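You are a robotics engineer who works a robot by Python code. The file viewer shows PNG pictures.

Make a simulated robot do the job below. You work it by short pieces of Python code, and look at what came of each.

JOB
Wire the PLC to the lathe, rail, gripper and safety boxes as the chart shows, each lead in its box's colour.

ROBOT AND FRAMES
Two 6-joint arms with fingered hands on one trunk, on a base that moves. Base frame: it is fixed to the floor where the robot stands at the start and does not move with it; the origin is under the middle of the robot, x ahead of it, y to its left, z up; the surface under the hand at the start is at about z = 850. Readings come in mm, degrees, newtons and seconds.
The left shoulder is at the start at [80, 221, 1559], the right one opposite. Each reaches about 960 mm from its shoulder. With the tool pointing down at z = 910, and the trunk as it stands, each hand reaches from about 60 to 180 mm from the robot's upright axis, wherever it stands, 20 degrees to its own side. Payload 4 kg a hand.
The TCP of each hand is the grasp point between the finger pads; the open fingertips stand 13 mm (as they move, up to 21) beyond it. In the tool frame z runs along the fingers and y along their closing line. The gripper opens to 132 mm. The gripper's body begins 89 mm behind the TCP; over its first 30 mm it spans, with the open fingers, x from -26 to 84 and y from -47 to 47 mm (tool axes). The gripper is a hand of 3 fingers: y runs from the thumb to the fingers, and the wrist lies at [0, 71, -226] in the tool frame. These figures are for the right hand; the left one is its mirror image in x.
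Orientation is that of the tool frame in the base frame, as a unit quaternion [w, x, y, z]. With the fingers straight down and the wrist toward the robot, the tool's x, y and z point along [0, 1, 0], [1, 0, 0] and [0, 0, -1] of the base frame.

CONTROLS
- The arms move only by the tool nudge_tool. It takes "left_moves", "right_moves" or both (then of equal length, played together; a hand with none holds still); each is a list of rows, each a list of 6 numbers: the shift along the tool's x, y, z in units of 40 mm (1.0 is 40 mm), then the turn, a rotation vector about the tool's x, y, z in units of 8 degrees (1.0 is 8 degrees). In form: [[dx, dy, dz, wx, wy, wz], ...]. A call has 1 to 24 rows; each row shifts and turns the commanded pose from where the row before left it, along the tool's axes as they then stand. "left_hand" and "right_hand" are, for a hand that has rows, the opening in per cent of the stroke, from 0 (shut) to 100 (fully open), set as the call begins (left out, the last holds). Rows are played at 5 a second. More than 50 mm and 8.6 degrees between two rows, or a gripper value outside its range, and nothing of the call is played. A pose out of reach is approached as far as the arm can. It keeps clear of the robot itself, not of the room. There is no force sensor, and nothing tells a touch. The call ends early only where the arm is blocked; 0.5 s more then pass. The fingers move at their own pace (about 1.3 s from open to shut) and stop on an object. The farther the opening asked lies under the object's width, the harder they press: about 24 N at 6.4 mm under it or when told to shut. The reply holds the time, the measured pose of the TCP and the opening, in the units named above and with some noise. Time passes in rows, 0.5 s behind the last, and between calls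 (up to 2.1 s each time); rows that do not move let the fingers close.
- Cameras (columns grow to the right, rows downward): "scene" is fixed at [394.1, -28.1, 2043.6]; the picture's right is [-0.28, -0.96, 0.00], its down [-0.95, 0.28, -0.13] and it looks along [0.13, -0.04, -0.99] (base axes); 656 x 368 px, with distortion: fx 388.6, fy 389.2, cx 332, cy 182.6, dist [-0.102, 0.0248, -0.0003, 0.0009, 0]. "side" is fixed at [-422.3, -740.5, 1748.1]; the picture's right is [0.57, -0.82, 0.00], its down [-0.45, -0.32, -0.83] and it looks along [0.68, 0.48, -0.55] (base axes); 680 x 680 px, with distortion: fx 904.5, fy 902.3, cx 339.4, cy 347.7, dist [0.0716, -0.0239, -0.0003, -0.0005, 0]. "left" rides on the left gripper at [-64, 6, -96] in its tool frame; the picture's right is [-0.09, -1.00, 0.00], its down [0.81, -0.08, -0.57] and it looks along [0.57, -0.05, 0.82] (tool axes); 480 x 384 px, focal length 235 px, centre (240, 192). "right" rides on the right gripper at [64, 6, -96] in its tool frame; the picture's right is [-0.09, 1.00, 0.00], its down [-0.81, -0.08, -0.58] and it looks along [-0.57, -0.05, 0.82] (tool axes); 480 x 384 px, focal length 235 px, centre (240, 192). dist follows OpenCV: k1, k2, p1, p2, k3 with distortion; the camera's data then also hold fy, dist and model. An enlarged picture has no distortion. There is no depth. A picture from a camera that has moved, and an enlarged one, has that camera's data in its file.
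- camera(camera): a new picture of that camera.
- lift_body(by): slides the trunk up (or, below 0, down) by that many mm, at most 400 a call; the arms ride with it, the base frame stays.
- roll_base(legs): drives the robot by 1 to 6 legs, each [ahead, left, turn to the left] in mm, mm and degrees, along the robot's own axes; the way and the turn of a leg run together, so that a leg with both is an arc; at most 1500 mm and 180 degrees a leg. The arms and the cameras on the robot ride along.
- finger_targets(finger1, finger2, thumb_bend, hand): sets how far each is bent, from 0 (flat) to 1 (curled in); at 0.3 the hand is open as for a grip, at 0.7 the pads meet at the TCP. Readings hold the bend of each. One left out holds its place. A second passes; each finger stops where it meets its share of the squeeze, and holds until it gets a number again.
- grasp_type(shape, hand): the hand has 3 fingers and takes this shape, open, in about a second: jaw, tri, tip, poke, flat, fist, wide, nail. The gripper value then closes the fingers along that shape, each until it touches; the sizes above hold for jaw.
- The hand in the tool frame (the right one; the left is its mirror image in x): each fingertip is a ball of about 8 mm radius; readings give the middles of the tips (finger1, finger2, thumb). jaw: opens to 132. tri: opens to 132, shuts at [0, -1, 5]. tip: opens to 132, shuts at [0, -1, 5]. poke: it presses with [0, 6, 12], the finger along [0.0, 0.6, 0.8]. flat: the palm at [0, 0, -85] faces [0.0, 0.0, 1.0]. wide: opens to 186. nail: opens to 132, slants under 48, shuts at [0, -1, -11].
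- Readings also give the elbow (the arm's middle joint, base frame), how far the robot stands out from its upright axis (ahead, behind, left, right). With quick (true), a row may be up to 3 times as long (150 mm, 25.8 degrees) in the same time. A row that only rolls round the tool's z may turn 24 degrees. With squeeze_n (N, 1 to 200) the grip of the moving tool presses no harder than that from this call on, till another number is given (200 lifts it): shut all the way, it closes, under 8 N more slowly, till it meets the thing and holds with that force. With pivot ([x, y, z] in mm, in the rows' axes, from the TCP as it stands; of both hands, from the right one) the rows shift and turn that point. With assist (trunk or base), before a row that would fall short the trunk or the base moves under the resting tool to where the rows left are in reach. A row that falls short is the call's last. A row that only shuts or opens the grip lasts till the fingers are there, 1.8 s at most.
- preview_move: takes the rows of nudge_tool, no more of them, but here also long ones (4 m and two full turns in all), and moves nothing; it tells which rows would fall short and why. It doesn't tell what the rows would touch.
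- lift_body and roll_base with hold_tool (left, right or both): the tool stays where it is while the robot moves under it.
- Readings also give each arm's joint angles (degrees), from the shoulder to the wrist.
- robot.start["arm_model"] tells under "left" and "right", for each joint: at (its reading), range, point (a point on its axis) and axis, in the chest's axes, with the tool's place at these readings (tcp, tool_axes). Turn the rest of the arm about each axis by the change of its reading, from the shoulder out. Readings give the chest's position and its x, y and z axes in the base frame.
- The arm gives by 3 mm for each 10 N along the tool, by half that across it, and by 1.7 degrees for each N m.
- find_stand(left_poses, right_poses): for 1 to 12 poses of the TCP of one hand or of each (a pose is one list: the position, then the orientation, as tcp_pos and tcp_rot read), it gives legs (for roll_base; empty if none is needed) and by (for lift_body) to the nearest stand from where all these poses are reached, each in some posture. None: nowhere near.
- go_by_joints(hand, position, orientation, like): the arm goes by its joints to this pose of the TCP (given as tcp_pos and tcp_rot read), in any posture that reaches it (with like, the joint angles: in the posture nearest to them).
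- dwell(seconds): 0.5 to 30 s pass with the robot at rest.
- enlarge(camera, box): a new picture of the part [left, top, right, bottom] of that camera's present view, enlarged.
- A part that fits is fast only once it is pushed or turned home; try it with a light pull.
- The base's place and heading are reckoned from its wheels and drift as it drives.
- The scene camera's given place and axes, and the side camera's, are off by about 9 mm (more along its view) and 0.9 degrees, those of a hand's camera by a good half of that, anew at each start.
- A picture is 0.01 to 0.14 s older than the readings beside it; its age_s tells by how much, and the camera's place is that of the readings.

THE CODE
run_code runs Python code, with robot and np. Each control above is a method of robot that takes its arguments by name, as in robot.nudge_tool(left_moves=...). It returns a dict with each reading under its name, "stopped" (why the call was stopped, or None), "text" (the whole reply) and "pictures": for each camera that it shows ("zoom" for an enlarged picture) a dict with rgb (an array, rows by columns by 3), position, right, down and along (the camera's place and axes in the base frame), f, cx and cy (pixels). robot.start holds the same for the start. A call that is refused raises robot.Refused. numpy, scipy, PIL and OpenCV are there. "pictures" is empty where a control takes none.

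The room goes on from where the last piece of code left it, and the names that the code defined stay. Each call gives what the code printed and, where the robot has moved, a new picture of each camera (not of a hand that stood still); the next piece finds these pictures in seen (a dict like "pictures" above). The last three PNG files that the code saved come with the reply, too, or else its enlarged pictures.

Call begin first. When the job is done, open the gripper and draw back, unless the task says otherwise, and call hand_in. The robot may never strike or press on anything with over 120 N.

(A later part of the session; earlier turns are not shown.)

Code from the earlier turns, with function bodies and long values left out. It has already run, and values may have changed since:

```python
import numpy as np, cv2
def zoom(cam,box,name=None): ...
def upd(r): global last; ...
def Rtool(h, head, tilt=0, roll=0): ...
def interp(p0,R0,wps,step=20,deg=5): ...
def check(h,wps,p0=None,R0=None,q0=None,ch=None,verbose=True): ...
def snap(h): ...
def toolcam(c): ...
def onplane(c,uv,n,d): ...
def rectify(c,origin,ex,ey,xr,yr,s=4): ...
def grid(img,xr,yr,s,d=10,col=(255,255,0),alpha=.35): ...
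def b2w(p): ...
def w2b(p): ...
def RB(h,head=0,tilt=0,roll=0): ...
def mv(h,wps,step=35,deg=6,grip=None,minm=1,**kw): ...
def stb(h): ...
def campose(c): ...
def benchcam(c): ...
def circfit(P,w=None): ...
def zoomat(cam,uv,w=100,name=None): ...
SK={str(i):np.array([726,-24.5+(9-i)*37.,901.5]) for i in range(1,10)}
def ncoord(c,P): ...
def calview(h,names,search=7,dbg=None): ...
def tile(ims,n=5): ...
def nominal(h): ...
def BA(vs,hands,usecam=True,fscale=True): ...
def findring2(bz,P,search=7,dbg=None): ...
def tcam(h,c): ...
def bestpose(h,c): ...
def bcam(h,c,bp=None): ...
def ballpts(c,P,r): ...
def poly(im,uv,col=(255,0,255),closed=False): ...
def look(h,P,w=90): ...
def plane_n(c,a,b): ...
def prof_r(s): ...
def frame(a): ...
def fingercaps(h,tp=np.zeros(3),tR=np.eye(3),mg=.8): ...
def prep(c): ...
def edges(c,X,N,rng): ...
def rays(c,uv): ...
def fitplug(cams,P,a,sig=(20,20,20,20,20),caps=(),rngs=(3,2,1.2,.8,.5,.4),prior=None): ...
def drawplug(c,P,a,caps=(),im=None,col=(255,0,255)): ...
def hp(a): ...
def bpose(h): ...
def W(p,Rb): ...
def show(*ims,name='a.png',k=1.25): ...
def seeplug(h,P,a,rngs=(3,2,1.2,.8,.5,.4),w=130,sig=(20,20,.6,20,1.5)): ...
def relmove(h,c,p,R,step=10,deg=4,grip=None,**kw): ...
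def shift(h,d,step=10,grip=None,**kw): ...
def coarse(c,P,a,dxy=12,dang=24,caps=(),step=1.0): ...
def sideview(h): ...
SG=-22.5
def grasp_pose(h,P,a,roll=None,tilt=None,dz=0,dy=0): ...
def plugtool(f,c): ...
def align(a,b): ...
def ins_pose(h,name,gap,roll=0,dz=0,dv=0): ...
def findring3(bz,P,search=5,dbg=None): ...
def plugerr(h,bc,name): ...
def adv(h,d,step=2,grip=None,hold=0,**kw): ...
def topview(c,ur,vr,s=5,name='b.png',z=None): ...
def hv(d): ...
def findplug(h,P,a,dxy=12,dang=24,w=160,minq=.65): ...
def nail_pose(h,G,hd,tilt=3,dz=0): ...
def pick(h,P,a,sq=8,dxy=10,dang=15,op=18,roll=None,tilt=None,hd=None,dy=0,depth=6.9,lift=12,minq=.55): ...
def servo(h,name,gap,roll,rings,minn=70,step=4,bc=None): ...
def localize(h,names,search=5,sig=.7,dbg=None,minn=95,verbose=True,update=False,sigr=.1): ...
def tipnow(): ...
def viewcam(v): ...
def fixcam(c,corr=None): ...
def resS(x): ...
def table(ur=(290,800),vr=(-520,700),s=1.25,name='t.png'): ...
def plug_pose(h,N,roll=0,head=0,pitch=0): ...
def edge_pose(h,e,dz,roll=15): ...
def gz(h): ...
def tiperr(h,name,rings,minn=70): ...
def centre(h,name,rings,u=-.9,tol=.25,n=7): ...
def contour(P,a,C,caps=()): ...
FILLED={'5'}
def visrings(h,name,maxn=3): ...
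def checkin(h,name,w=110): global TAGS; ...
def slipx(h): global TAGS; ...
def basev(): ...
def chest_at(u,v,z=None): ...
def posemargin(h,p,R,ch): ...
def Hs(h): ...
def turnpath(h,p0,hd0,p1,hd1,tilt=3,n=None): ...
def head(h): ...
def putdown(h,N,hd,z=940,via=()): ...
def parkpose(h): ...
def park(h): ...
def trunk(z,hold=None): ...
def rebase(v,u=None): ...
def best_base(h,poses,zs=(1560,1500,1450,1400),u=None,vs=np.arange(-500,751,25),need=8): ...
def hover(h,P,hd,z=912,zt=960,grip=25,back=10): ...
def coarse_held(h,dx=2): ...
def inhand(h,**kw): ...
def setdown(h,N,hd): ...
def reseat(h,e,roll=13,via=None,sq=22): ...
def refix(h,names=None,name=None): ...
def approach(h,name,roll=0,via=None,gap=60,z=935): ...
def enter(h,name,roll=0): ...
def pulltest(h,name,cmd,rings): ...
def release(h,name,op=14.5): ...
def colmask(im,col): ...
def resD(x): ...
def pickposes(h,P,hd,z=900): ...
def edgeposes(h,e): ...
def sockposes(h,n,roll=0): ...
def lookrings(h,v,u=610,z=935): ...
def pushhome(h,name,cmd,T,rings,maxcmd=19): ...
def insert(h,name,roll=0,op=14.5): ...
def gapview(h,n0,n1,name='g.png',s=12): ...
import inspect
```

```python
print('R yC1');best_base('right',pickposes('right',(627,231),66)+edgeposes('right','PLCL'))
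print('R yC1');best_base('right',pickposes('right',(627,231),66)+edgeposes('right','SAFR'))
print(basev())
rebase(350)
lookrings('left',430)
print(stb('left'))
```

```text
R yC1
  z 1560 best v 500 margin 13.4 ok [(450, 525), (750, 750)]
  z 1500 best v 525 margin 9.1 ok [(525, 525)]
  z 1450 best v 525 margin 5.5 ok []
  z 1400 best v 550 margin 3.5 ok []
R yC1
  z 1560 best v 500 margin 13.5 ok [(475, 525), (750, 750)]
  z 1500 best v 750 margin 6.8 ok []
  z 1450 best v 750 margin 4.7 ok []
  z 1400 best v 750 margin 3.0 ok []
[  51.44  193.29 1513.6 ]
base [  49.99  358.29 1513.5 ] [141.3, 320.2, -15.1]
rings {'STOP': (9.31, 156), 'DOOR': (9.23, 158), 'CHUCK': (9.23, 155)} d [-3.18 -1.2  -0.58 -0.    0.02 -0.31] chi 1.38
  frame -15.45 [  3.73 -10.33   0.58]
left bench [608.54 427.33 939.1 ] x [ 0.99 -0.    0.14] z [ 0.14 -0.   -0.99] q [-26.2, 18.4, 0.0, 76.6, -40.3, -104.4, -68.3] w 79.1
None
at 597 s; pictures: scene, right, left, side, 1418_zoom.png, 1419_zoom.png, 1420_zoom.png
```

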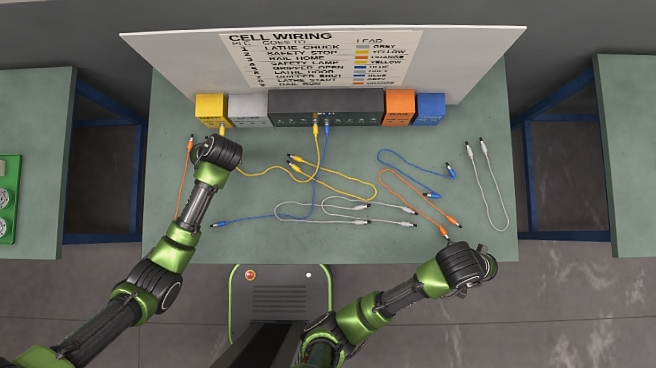

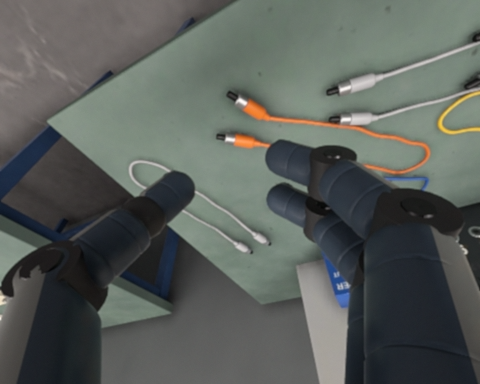

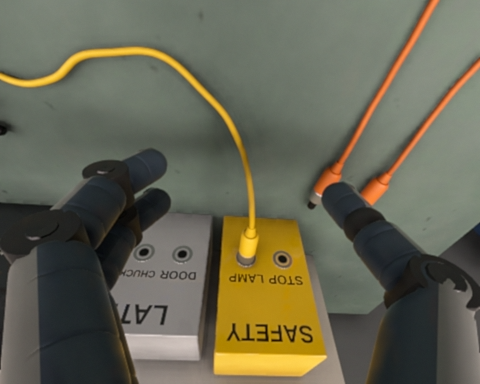

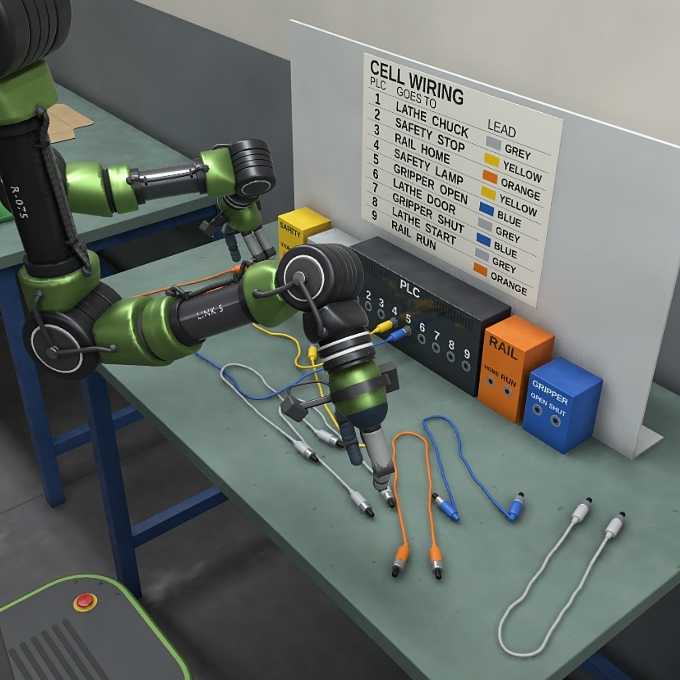

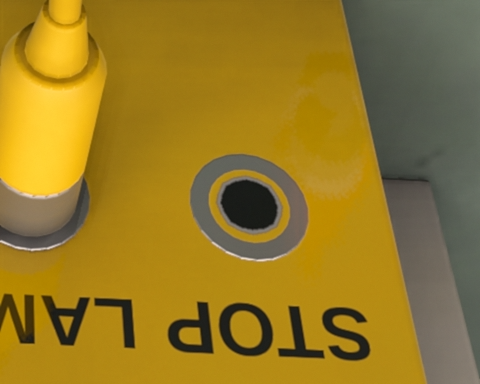

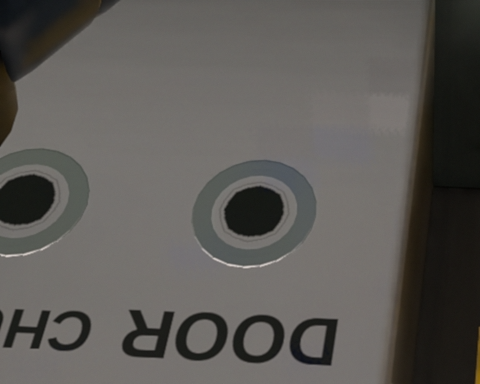

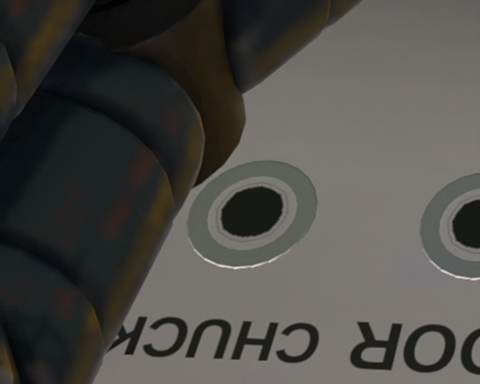

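```python
hover('left',(685,505),-9,zt=950)
pick('left',(685,505),hv(-9),sq=6,op=19,lift=15)
```

```text
plug [682.91 504.24 857.75] (-9.4, -1.0) coarse 0.86 inl 1.0 167
plug [682.07 504.62 858.45] (-9.4, -0.9) coarse 0.88 inl 0.96 161
plug [681.75 504.92 858.  ] (-9.5, -0.8) coarse 0.87 inl 0.98 163
 in tool [21.53 -0.11  8.53] [ 0.   -0.11  7.11] err [-0.95  0.21  0.47]
plug [682.49 504.39 857.6 ] (-9.4, -0.8) coarse 0.83 inl 0.99 161
 in tool [23.42 -0.41  8.46] [ 0.   -0.39  6.91] err [ 0.94 -0.09  0.41]
plug [683.16 504.88 858.35] (-9.4, -0.7) coarse 0.84 inl 0.99 161
 in tool [22.51 -0.95  8.05] [ 0.   -0.95  6.63] err [ 0.02 -0.71  0.01]
held: nut [22.58  0.57  7.86] tip [34.56  0.59  8.48] yaw 0.1 pitch 3.0 inl 0.88 112 w 11.5
[[-11.7, 14.5, 4.7], [11.8, 14.7, 5.3], [0.6, -13.3, 3.7]]
at 608 s; pictures: scene, left, side, a.png
```

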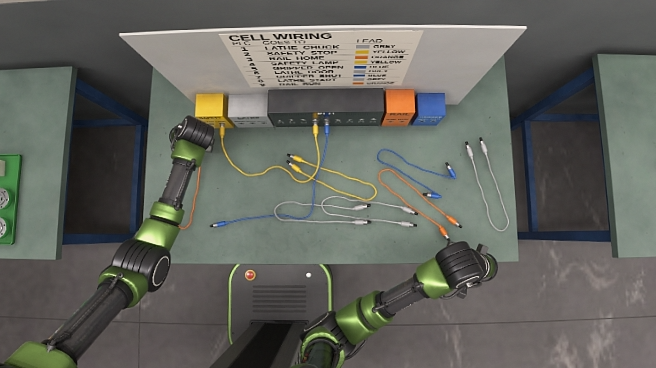

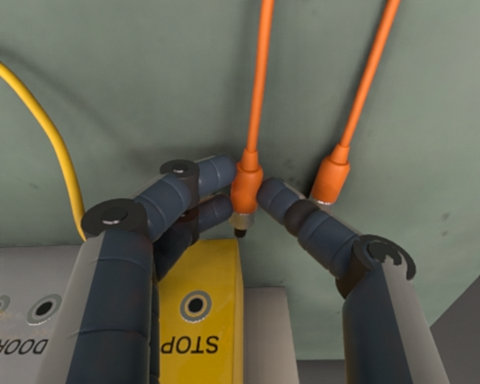

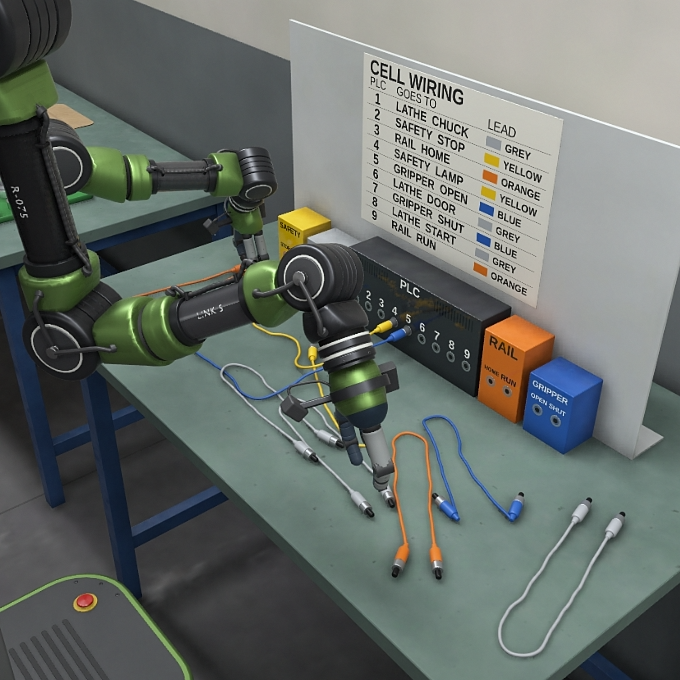

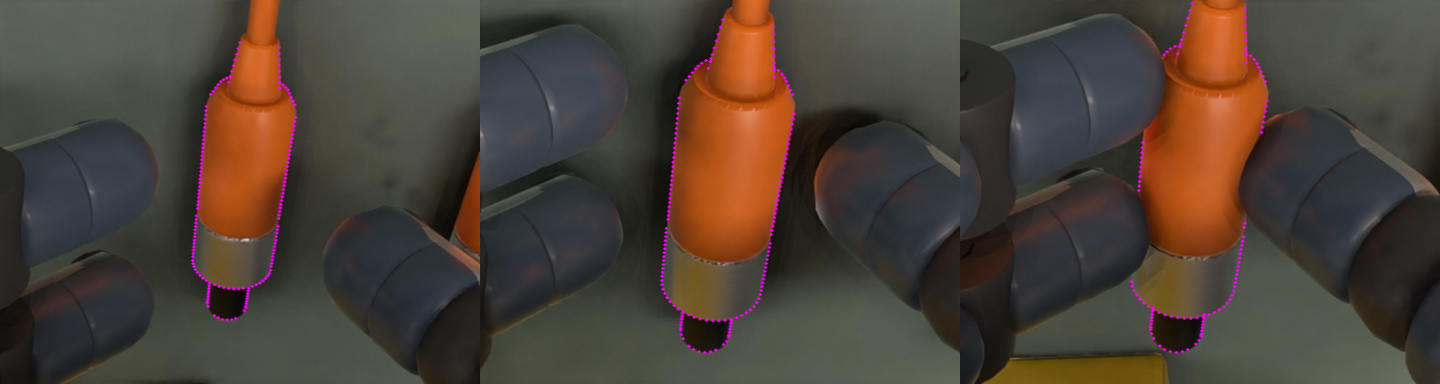

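```python
putdown('left',(660,615),8,z=900)
park('left')
table()
```

```text
at 619 s; pictures: scene, left, side, t.png
```

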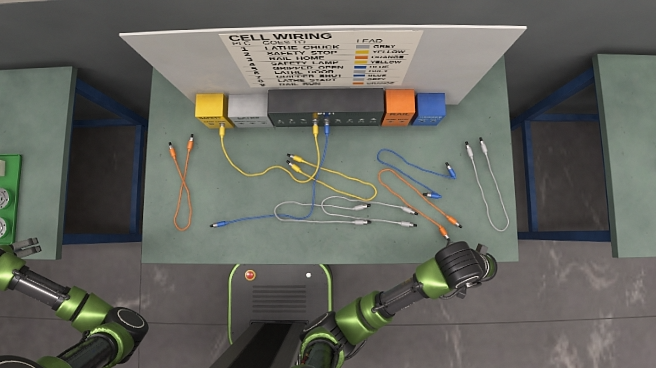

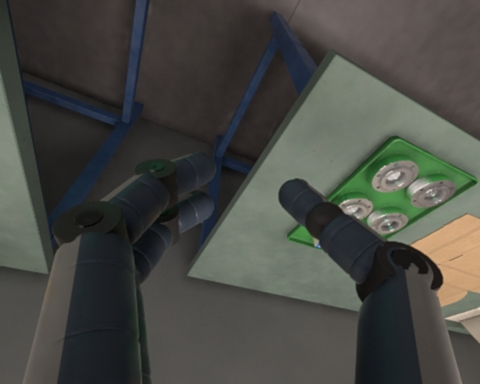

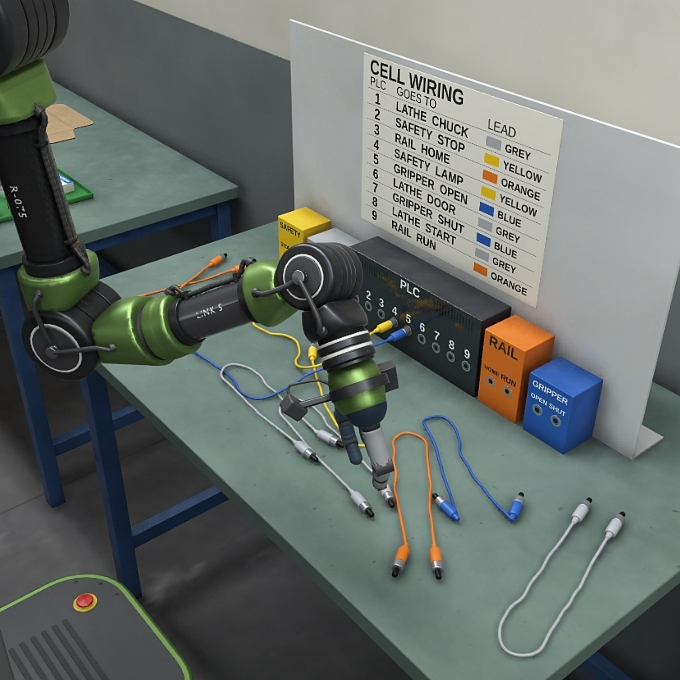

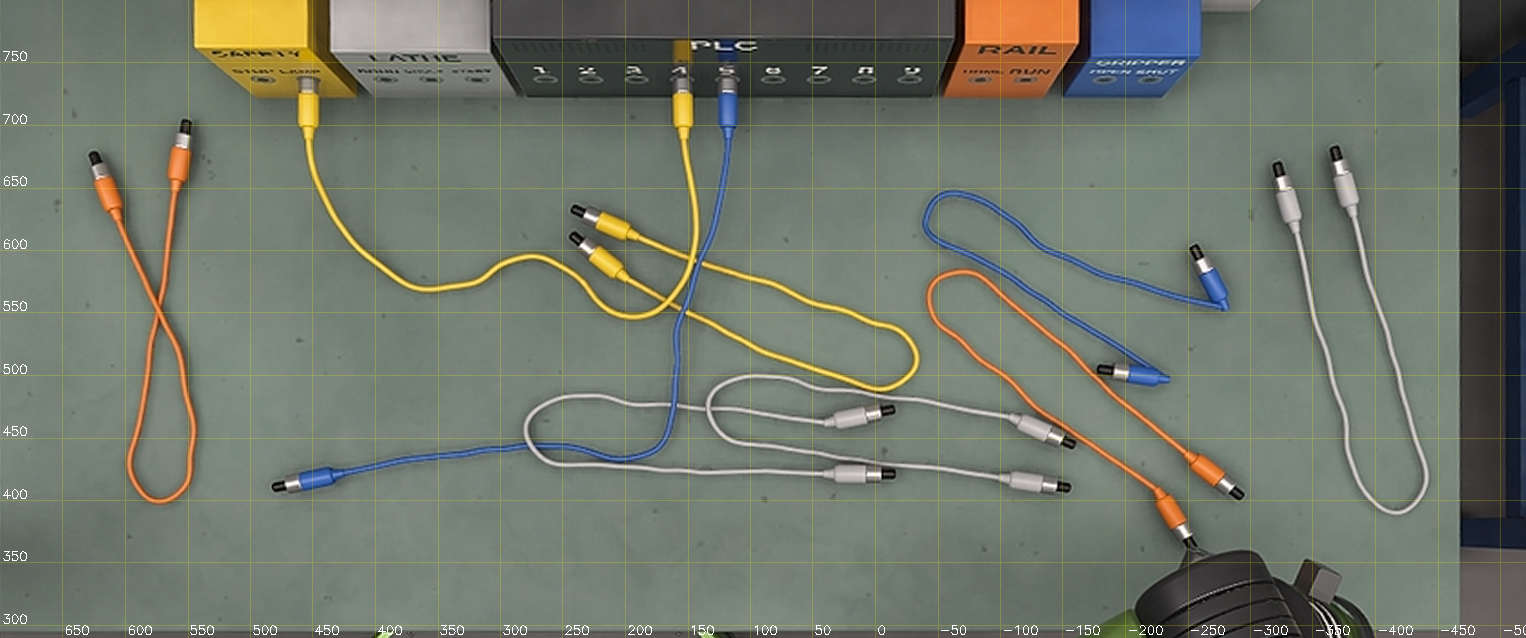

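```python
trunk(1560);rebase(500)
lookrings('right',300)
hover('right',(602,233),48,zt=950)
pick('right',(602,233),hv(48),sq=6,op=16.5,lift=15)
```

```text
base [  50.58  503.59 1559.4 ] [184.9, 458.3, -15.0]
rings {'START': (9.48, 158), '1': (9.63, 158), 'CHUCK': (9.47, 158)} d [ 1.68  0.6   0.22  0.27 -0.01  0.55] chi 1.38
  frame -15.99 [ 0.77 -4.06 -0.22]
plug [605.21 231.68 857.98] (51.5, -1.0) coarse 0.87 inl 0.98 165
plug [605.67 232.3  858.31] (51.6, -0.7) coarse 0.9 inl 0.99 167
plug [606.17 232.5  858.3 ] (51.5, -0.7) coarse 0.87 inl 0.94 163
 in tool [-21.34   0.18   8.12] [0.   0.21 6.71] err [1.12 0.5  0.01]
plug [605.9  232.48 858.1 ] (51.5, -0.9) coarse 0.83 inl 0.96 163
 in tool [-21.45  -0.06   8.39] [ 0.   -0.    6.92] err [1.01 0.28 0.29]
plug [604.92 232.56 857.65] (51.5, -1.0) coarse 0.84 inl 0.95 163
 in tool [-22.51  -0.87   8.46] [ 0.   -0.98  7.  ] err [ 0.01 -0.69  0.5 ]
held: nut [-22.86   0.42   8.35] tip [-34.83   0.63   9.15] yaw 1.0 pitch 3.8 inl 0.89 105 w 11.2
[[11.8, 13.0, 4.7], [-11.9, 13.5, 5.4], [0.6, -13.4, 4.0]]
at 638 s; pictures: scene, right, left, side, a.png
```

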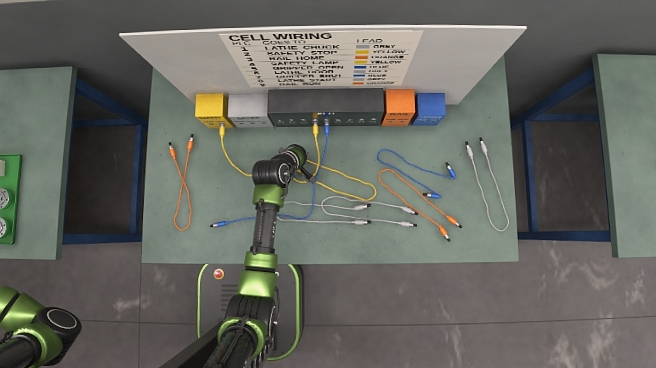

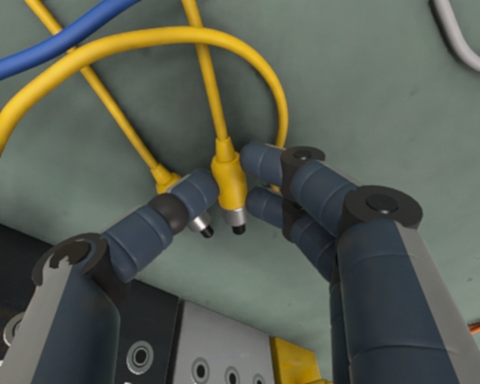

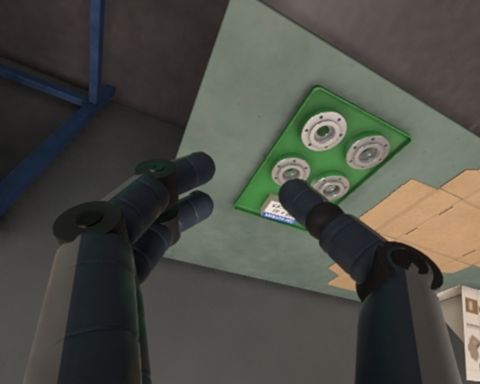

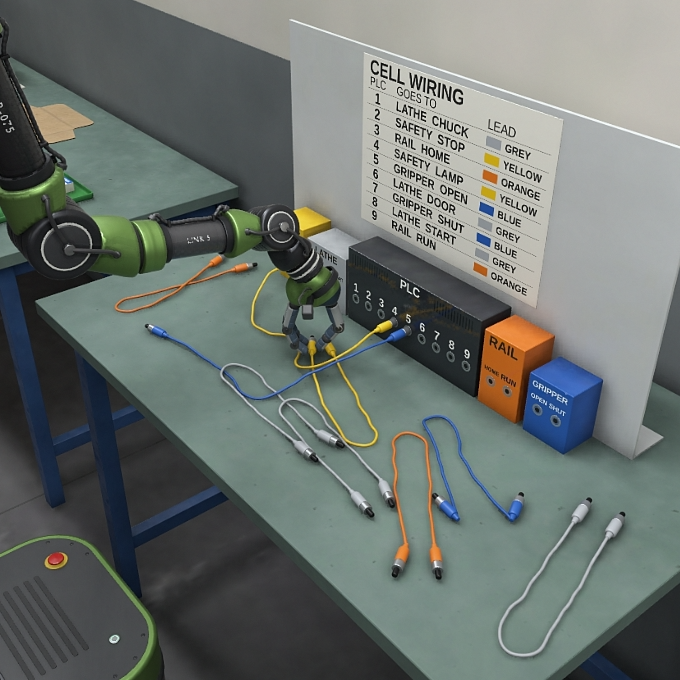

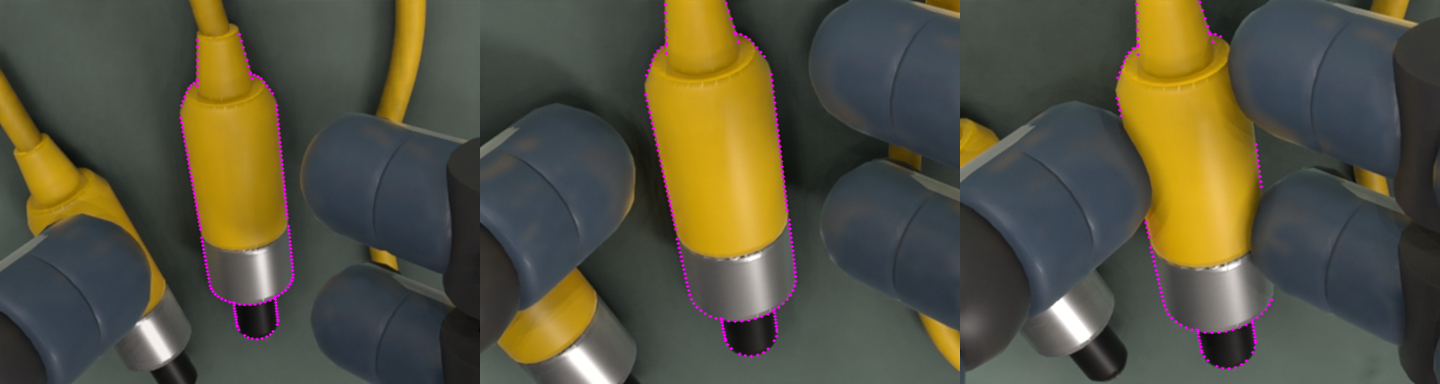

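```python
putdown('right',(515,365),55,z=895)
p,R=bpose('right');mv('right',turnpath('right',p,head('right'),[450,150,1000],10),step=40,deg=7)
table((380,760),(0,560),2.4,'b.png')
```

```text
at 647 s; pictures: scene, right, side, b.png
```

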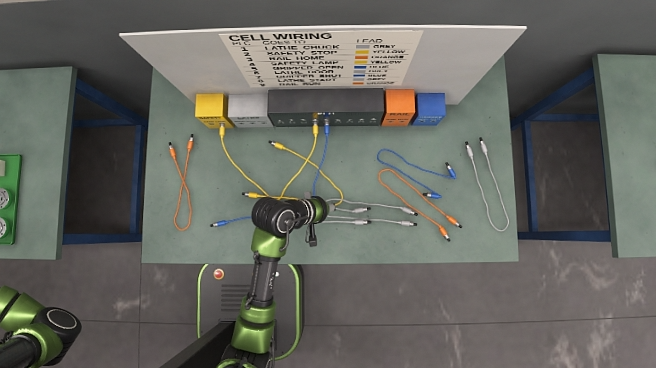

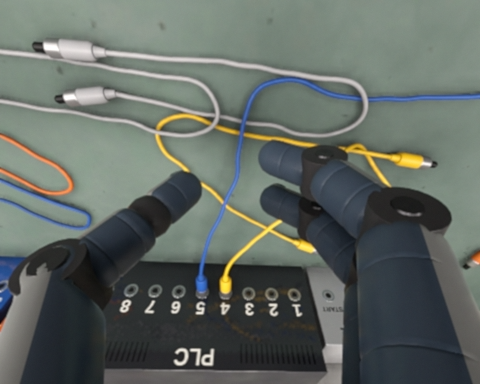

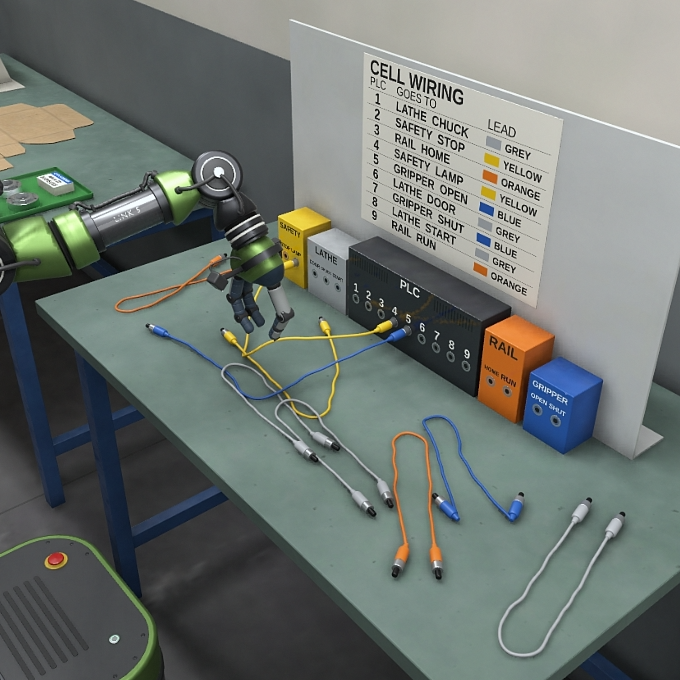

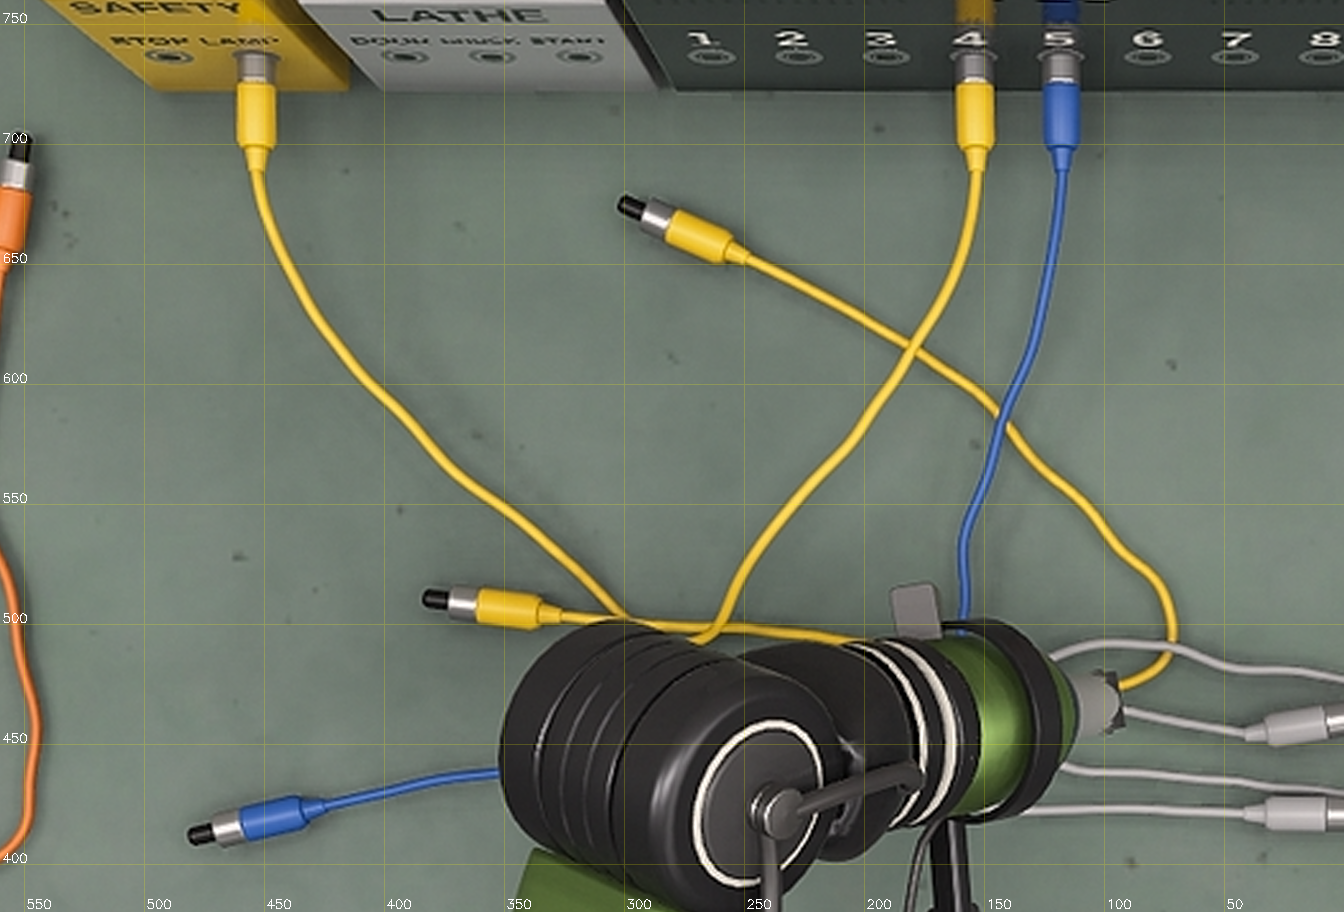

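```python
def pickposes2(h,P,hd,roll=0,z=900):
    G=np.array([P[0],P[1],0])+SG*hv(hd);return [([G[0],G[1],864.5],Rtool(h,hd,3,roll)),([G[0],G[1],z],Rtool(h,hd,3,roll))]
for roll in (0,-6,6):
    print(roll,Rtool('right',66,3,roll)[:,2]);best_base('right',pickposes2('right',(669,291),66,roll),zs=(1560,1500),vs=np.arange(300,851,25))
print('edge+STOP');best_base('right',sockposes('right','STOP',-12)+edgeposes('right','SAFR'),zs=(1560,1530,1500),vs=np.arange(300,901,25))
best_base('right',sockposes('right','STOP',-12)+edgeposes('right','PLCL'),zs=(1560,1530,1500),vs=np.arange(300,901,25))
best_base('right',sockposes('right','STOP',-12)+edgeposes('right','SAFL'),zs=(1560,1530,1500),vs=np.arange(300,901,25))
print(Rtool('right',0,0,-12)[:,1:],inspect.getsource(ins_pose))
```

```text
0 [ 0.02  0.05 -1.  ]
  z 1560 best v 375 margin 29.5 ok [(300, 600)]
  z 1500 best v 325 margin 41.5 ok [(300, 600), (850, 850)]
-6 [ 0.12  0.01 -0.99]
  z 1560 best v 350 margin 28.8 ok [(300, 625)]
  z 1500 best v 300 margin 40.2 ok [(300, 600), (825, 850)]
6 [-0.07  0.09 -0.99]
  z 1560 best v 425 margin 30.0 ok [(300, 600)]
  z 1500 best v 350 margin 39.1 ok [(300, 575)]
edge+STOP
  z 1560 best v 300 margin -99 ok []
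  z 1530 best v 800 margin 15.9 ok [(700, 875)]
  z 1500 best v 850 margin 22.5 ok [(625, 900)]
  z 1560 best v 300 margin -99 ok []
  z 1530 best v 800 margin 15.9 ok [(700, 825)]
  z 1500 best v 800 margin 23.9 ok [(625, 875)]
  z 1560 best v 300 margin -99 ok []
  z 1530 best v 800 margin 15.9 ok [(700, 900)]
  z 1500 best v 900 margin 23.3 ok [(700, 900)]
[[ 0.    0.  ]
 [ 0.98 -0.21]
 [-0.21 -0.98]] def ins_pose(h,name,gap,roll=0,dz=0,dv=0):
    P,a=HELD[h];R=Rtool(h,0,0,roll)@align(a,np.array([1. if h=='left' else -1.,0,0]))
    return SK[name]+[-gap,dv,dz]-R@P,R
at 647 s; pictures: none, as the robot has not moved
```

```python
hover('right',(669,291),66,zt=950,grip=19,back=18)
pick('right',(669,291),hv(66),sq=6,op=17,lift=15,roll=-5)
stb('right')
```

```text
plug [671.72 290.4  857.6 ] (66.7, -0.1) coarse 0.8 inl 0.95 165
plug [671.06 289.95 858.27] (66.6, -0.5) coarse 0.8 inl 0.92 167
plug [670.89 291.05 858.09] (66.6, -0.5) coarse 0.83 inl 0.9 163
 in tool [-21.46  -0.44   9.39] [ 0.   -0.35  8.04] err [ 0.99 -0.03  1.26]
plug [671.4  290.89 858.66] (66.6, -0.3) coarse 0.84 inl 0.91 163
 in tool [-21.92   0.12   9.48] [0.   0.02 8.37] err [0.61 0.32 1.57]
held: nut [-22.45   0.41   7.38] tip [-34.44   0.55   7.8 ] yaw 0.7 pitch 2.0 inl 0.88 109 w 13.4
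[[12.1, 13.2, 5.5], [-12.5, 14.3, 4.8], [-0.7, -13.7, 3.0]]
right bench [658.38 268.33 877.9 ] x [-0.39 -0.92 -0.05] z [ 0.1   0.01 -0.99] q [-1.6, 11.2, 0.0, 68.0, -26.1, -39.3, -138.8] w 13.4
at 659 s; pictures: scene, right, side, a.png
```

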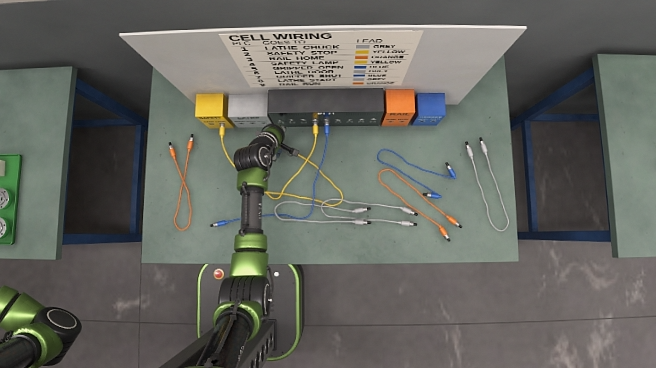

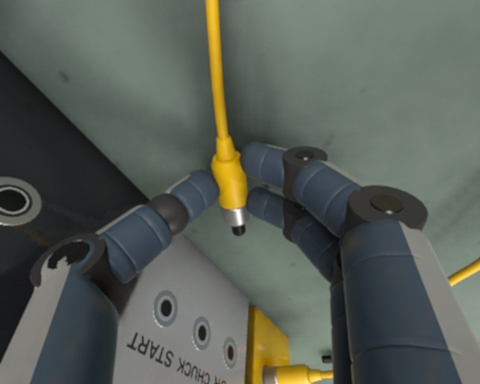

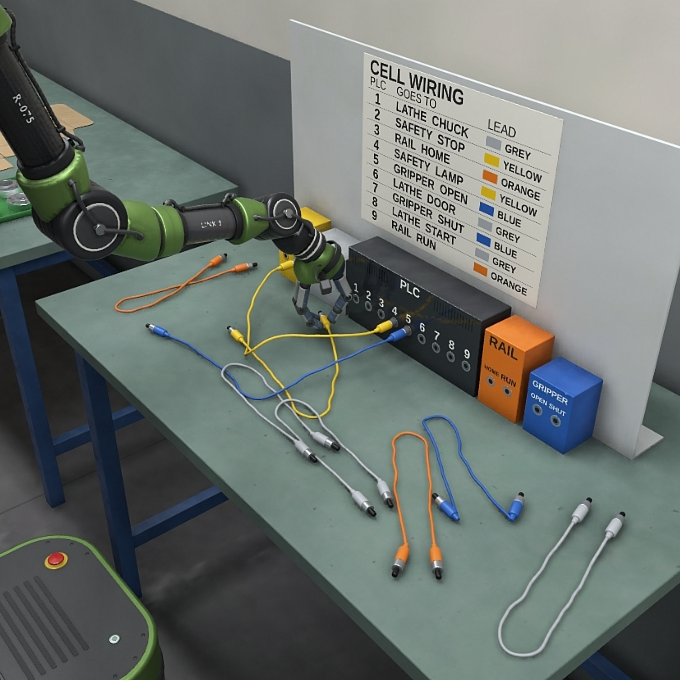

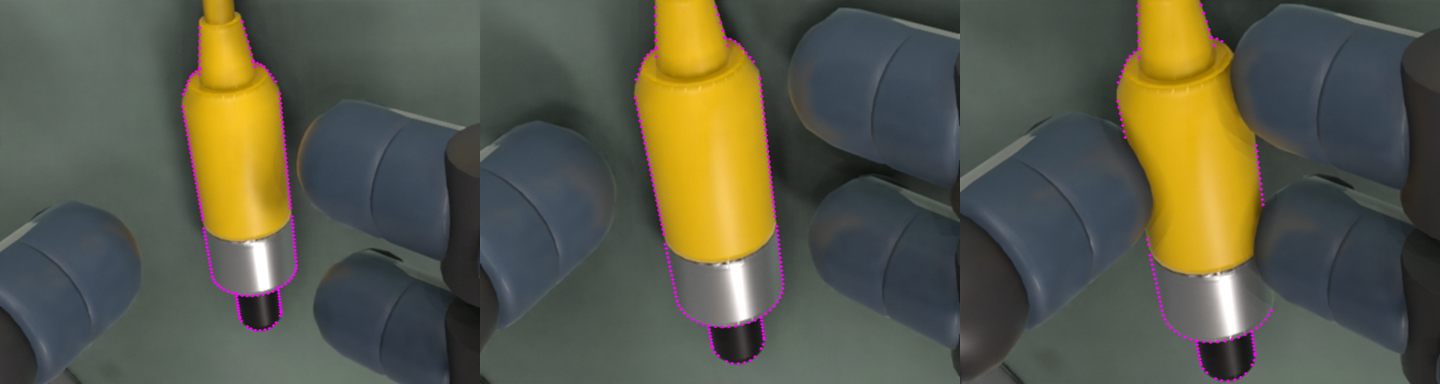

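```python
p,R=bpose('right');mv('right',[W(p+[-20,0,15],R),W([625,275,925],Rtool('right',55,3))],step=15)
reseat('right','PLCL')
```

```text
held: nut [-22.43   0.63   7.38] tip [-34.42   1.13   7.34] yaw 2.4 pitch -0.2 inl 0.81 105 w 11.5
  push 5 gz 5.95 q 0.94 w 12.8
  push 6 gz 5.78 q 0.92 w 12.5
  push 7 gz 4.99 q 0.92 w 12.6
  push 8 gz 4.56 q 0.93 w 12.5
  push 9 gz 2.71 q 0.85 w 12.6
held: nut [-22.13   1.5    2.68] tip [-34.11   2.15   2.8 ] yaw 3.1 pitch 0.6 inl 0.91 110 w 11.1
  gz 2.45 [[11.9, 12.5, 4.1], [-11.3, 13.4, 4.9], [0.3, -12.5, 3.2]]
at 675 s; pictures: scene, right, side, r.png
```

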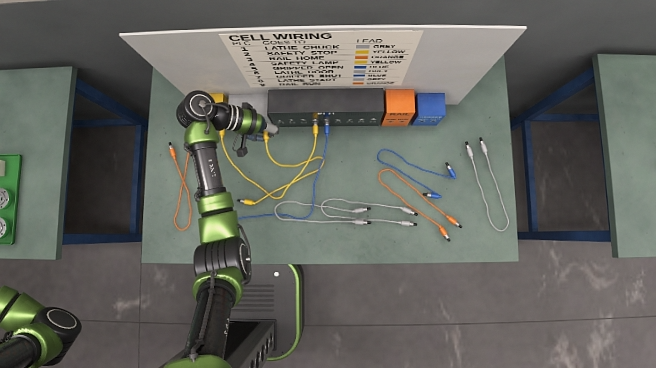

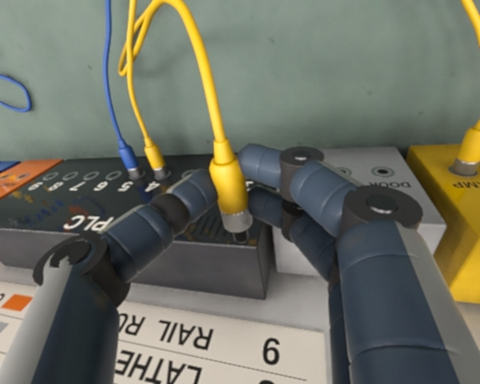

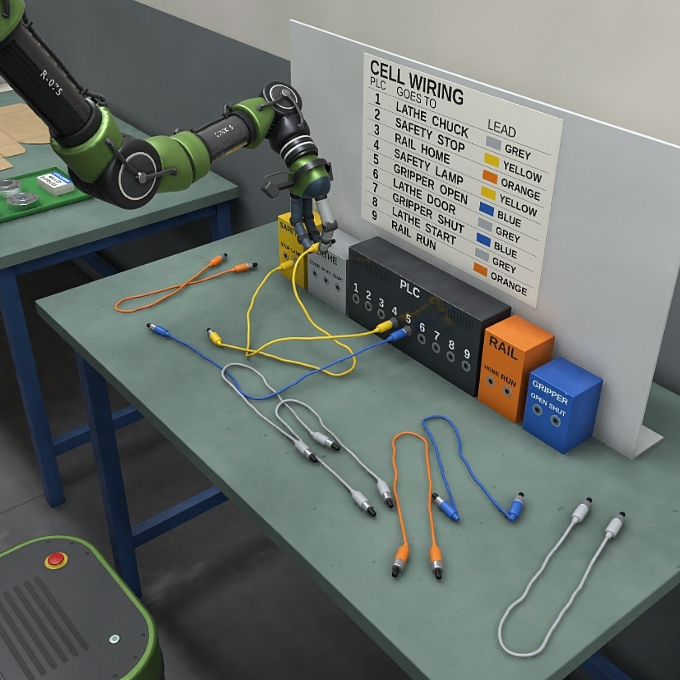

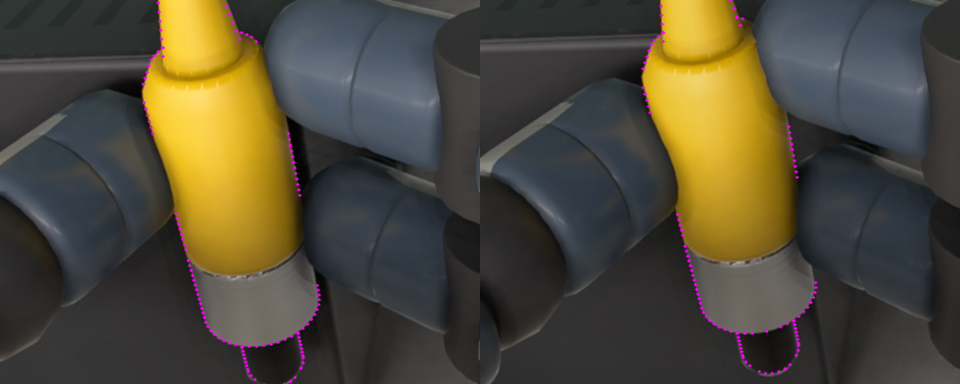

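```python
adv('right',[-25,0,0],step=15)
p,R=bpose('left');mv('left',[W(p+[0,0,60],R)])
rebase(700);trunk(1500)
im=approach('right','STOP',roll=-12,z=945);show(im,k=1)
```

```text
base [  49.47  697.9  1558.8 ] [237.1, 653.9, -14.9]
held: nut [-22.46   1.13   2.9 ] tip [-34.44   1.74   2.86] yaw 2.9 pitch -0.2 inl 0.9 112 w 10.9
  gz 2.98
rings {'STOP': (9.6, 158)} d [ 1.5   2.9  -0.    0.   -0.    0.02] chi 0.22
  frame -16.01 [-1.57 -6.18  0.  ]
at 683 s; pictures: scene, right, left, side, a.png
```

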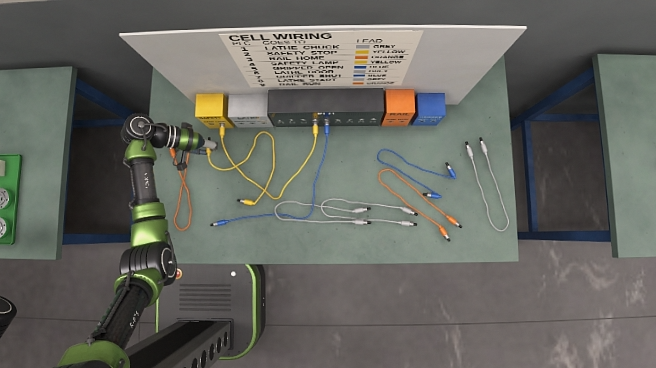

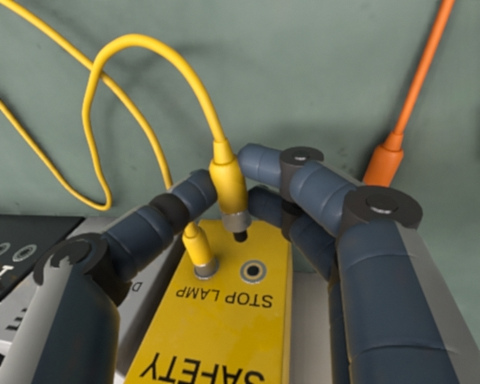

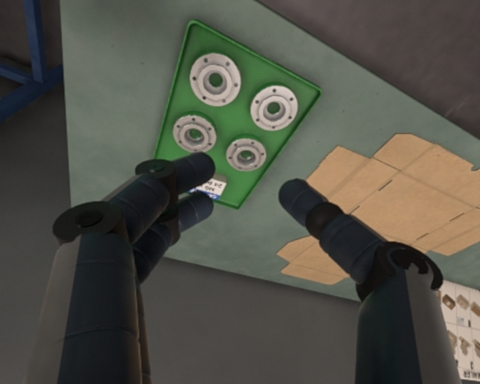

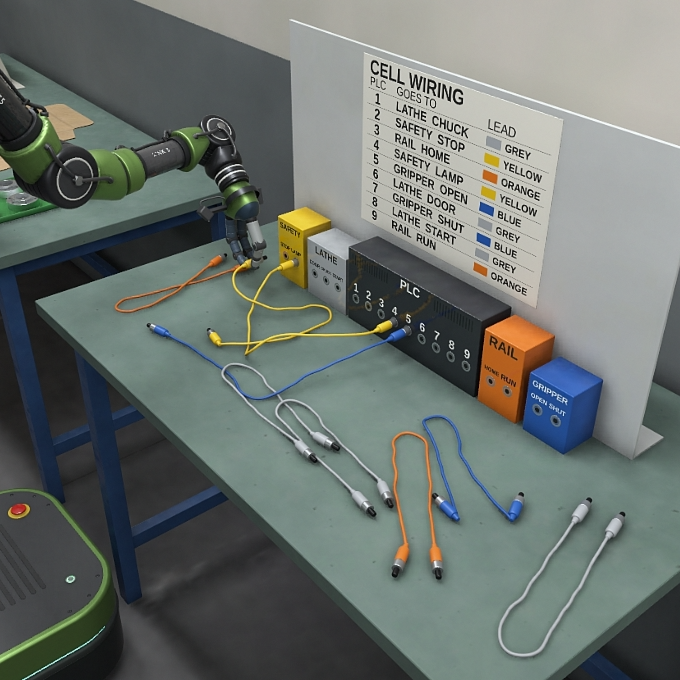

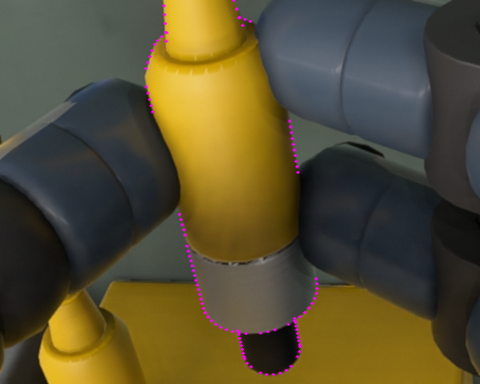

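```python
h='right'
ip,iR=ins_pose(h,'STOP',28,-12);mv(h,[W(ip,iR)],step=12,deg=4)
upd(robot.dwell(seconds=.5));print(visrings(h,'STOP',4))
dbg=[]
for i in range(2):
    bc,d=localize(h,list(SK.keys()-FILLED) if i==0 else ['STOP'],minn=60,dbg=dbg if i==0 else None)
show(tile(dbg) if len(dbg) else snap(h)['rgb'],k=1)
```

```text
['START', 'STOP']
rings {'STOP': (9.49, 158)} d [-0.03  0.48 -0.02  0.    0.    0.01] chi 0.23
rings {'STOP': (9.49, 158)} d [-0.03  0.48 -0.02  0.    0.    0.01] chi 0.23
at 685 s; pictures: scene, right, side, a.png
```

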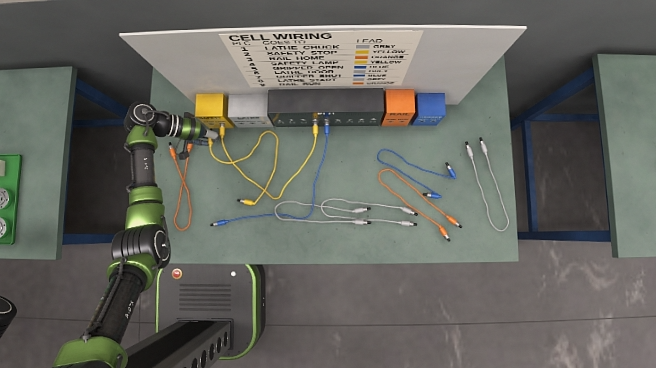

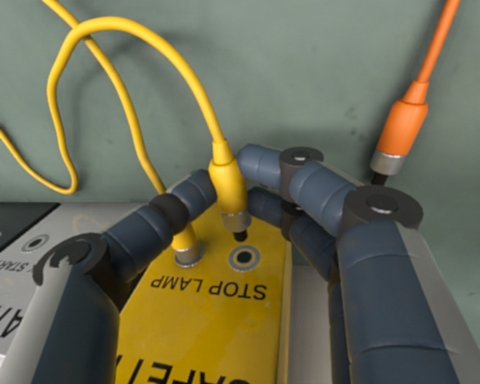

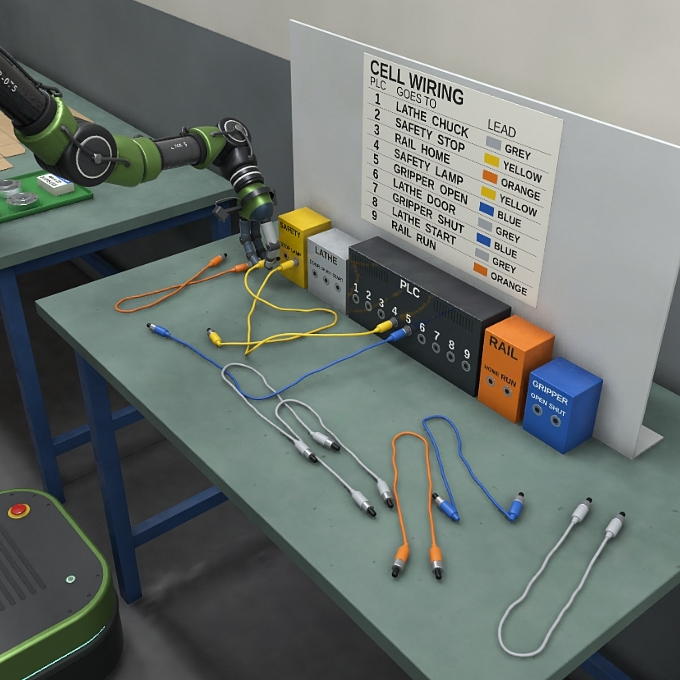

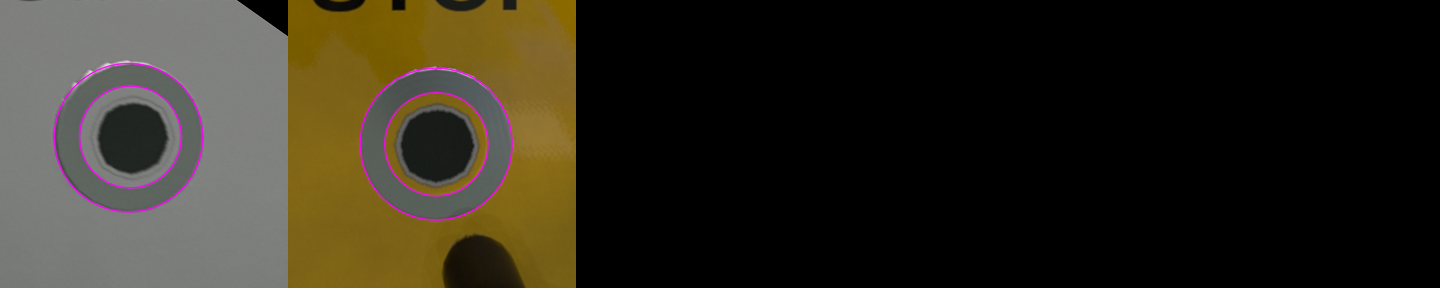

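```python
cmd,T,rings,im0=enter('right','STOP',-12)
show(im0,zoomat('right',(240,215),100)['rgb'],k=1)
```

```text
held: nut [-22.51   1.07   3.17] tip [-34.49   1.76   3.3 ] yaw 3.3 pitch 0.6 inl 0.94 111 w 11.4
rings {'START': (9.3, 151), 'STOP': (9.49, 158)} d [-0.55  0.44  0.43  0.09 -0.01 -0.22] chi 1.19
nut-socket [-27.93   0.39   0.72] tip-socket [-15.93   0.31   0.52] axis (-0.4, -0.9)
  rings ['CHUCK', 'START', 'STOP']
  centred [-1.53 -0.01 -0.13] n 3 rings 2
  cmd 1.3 tip [0.95 0.47 0.13]
  cmd 2.8 tip [2.42 0.27 0.58]
at 691 s; pictures: scene, right, side, a.png
```

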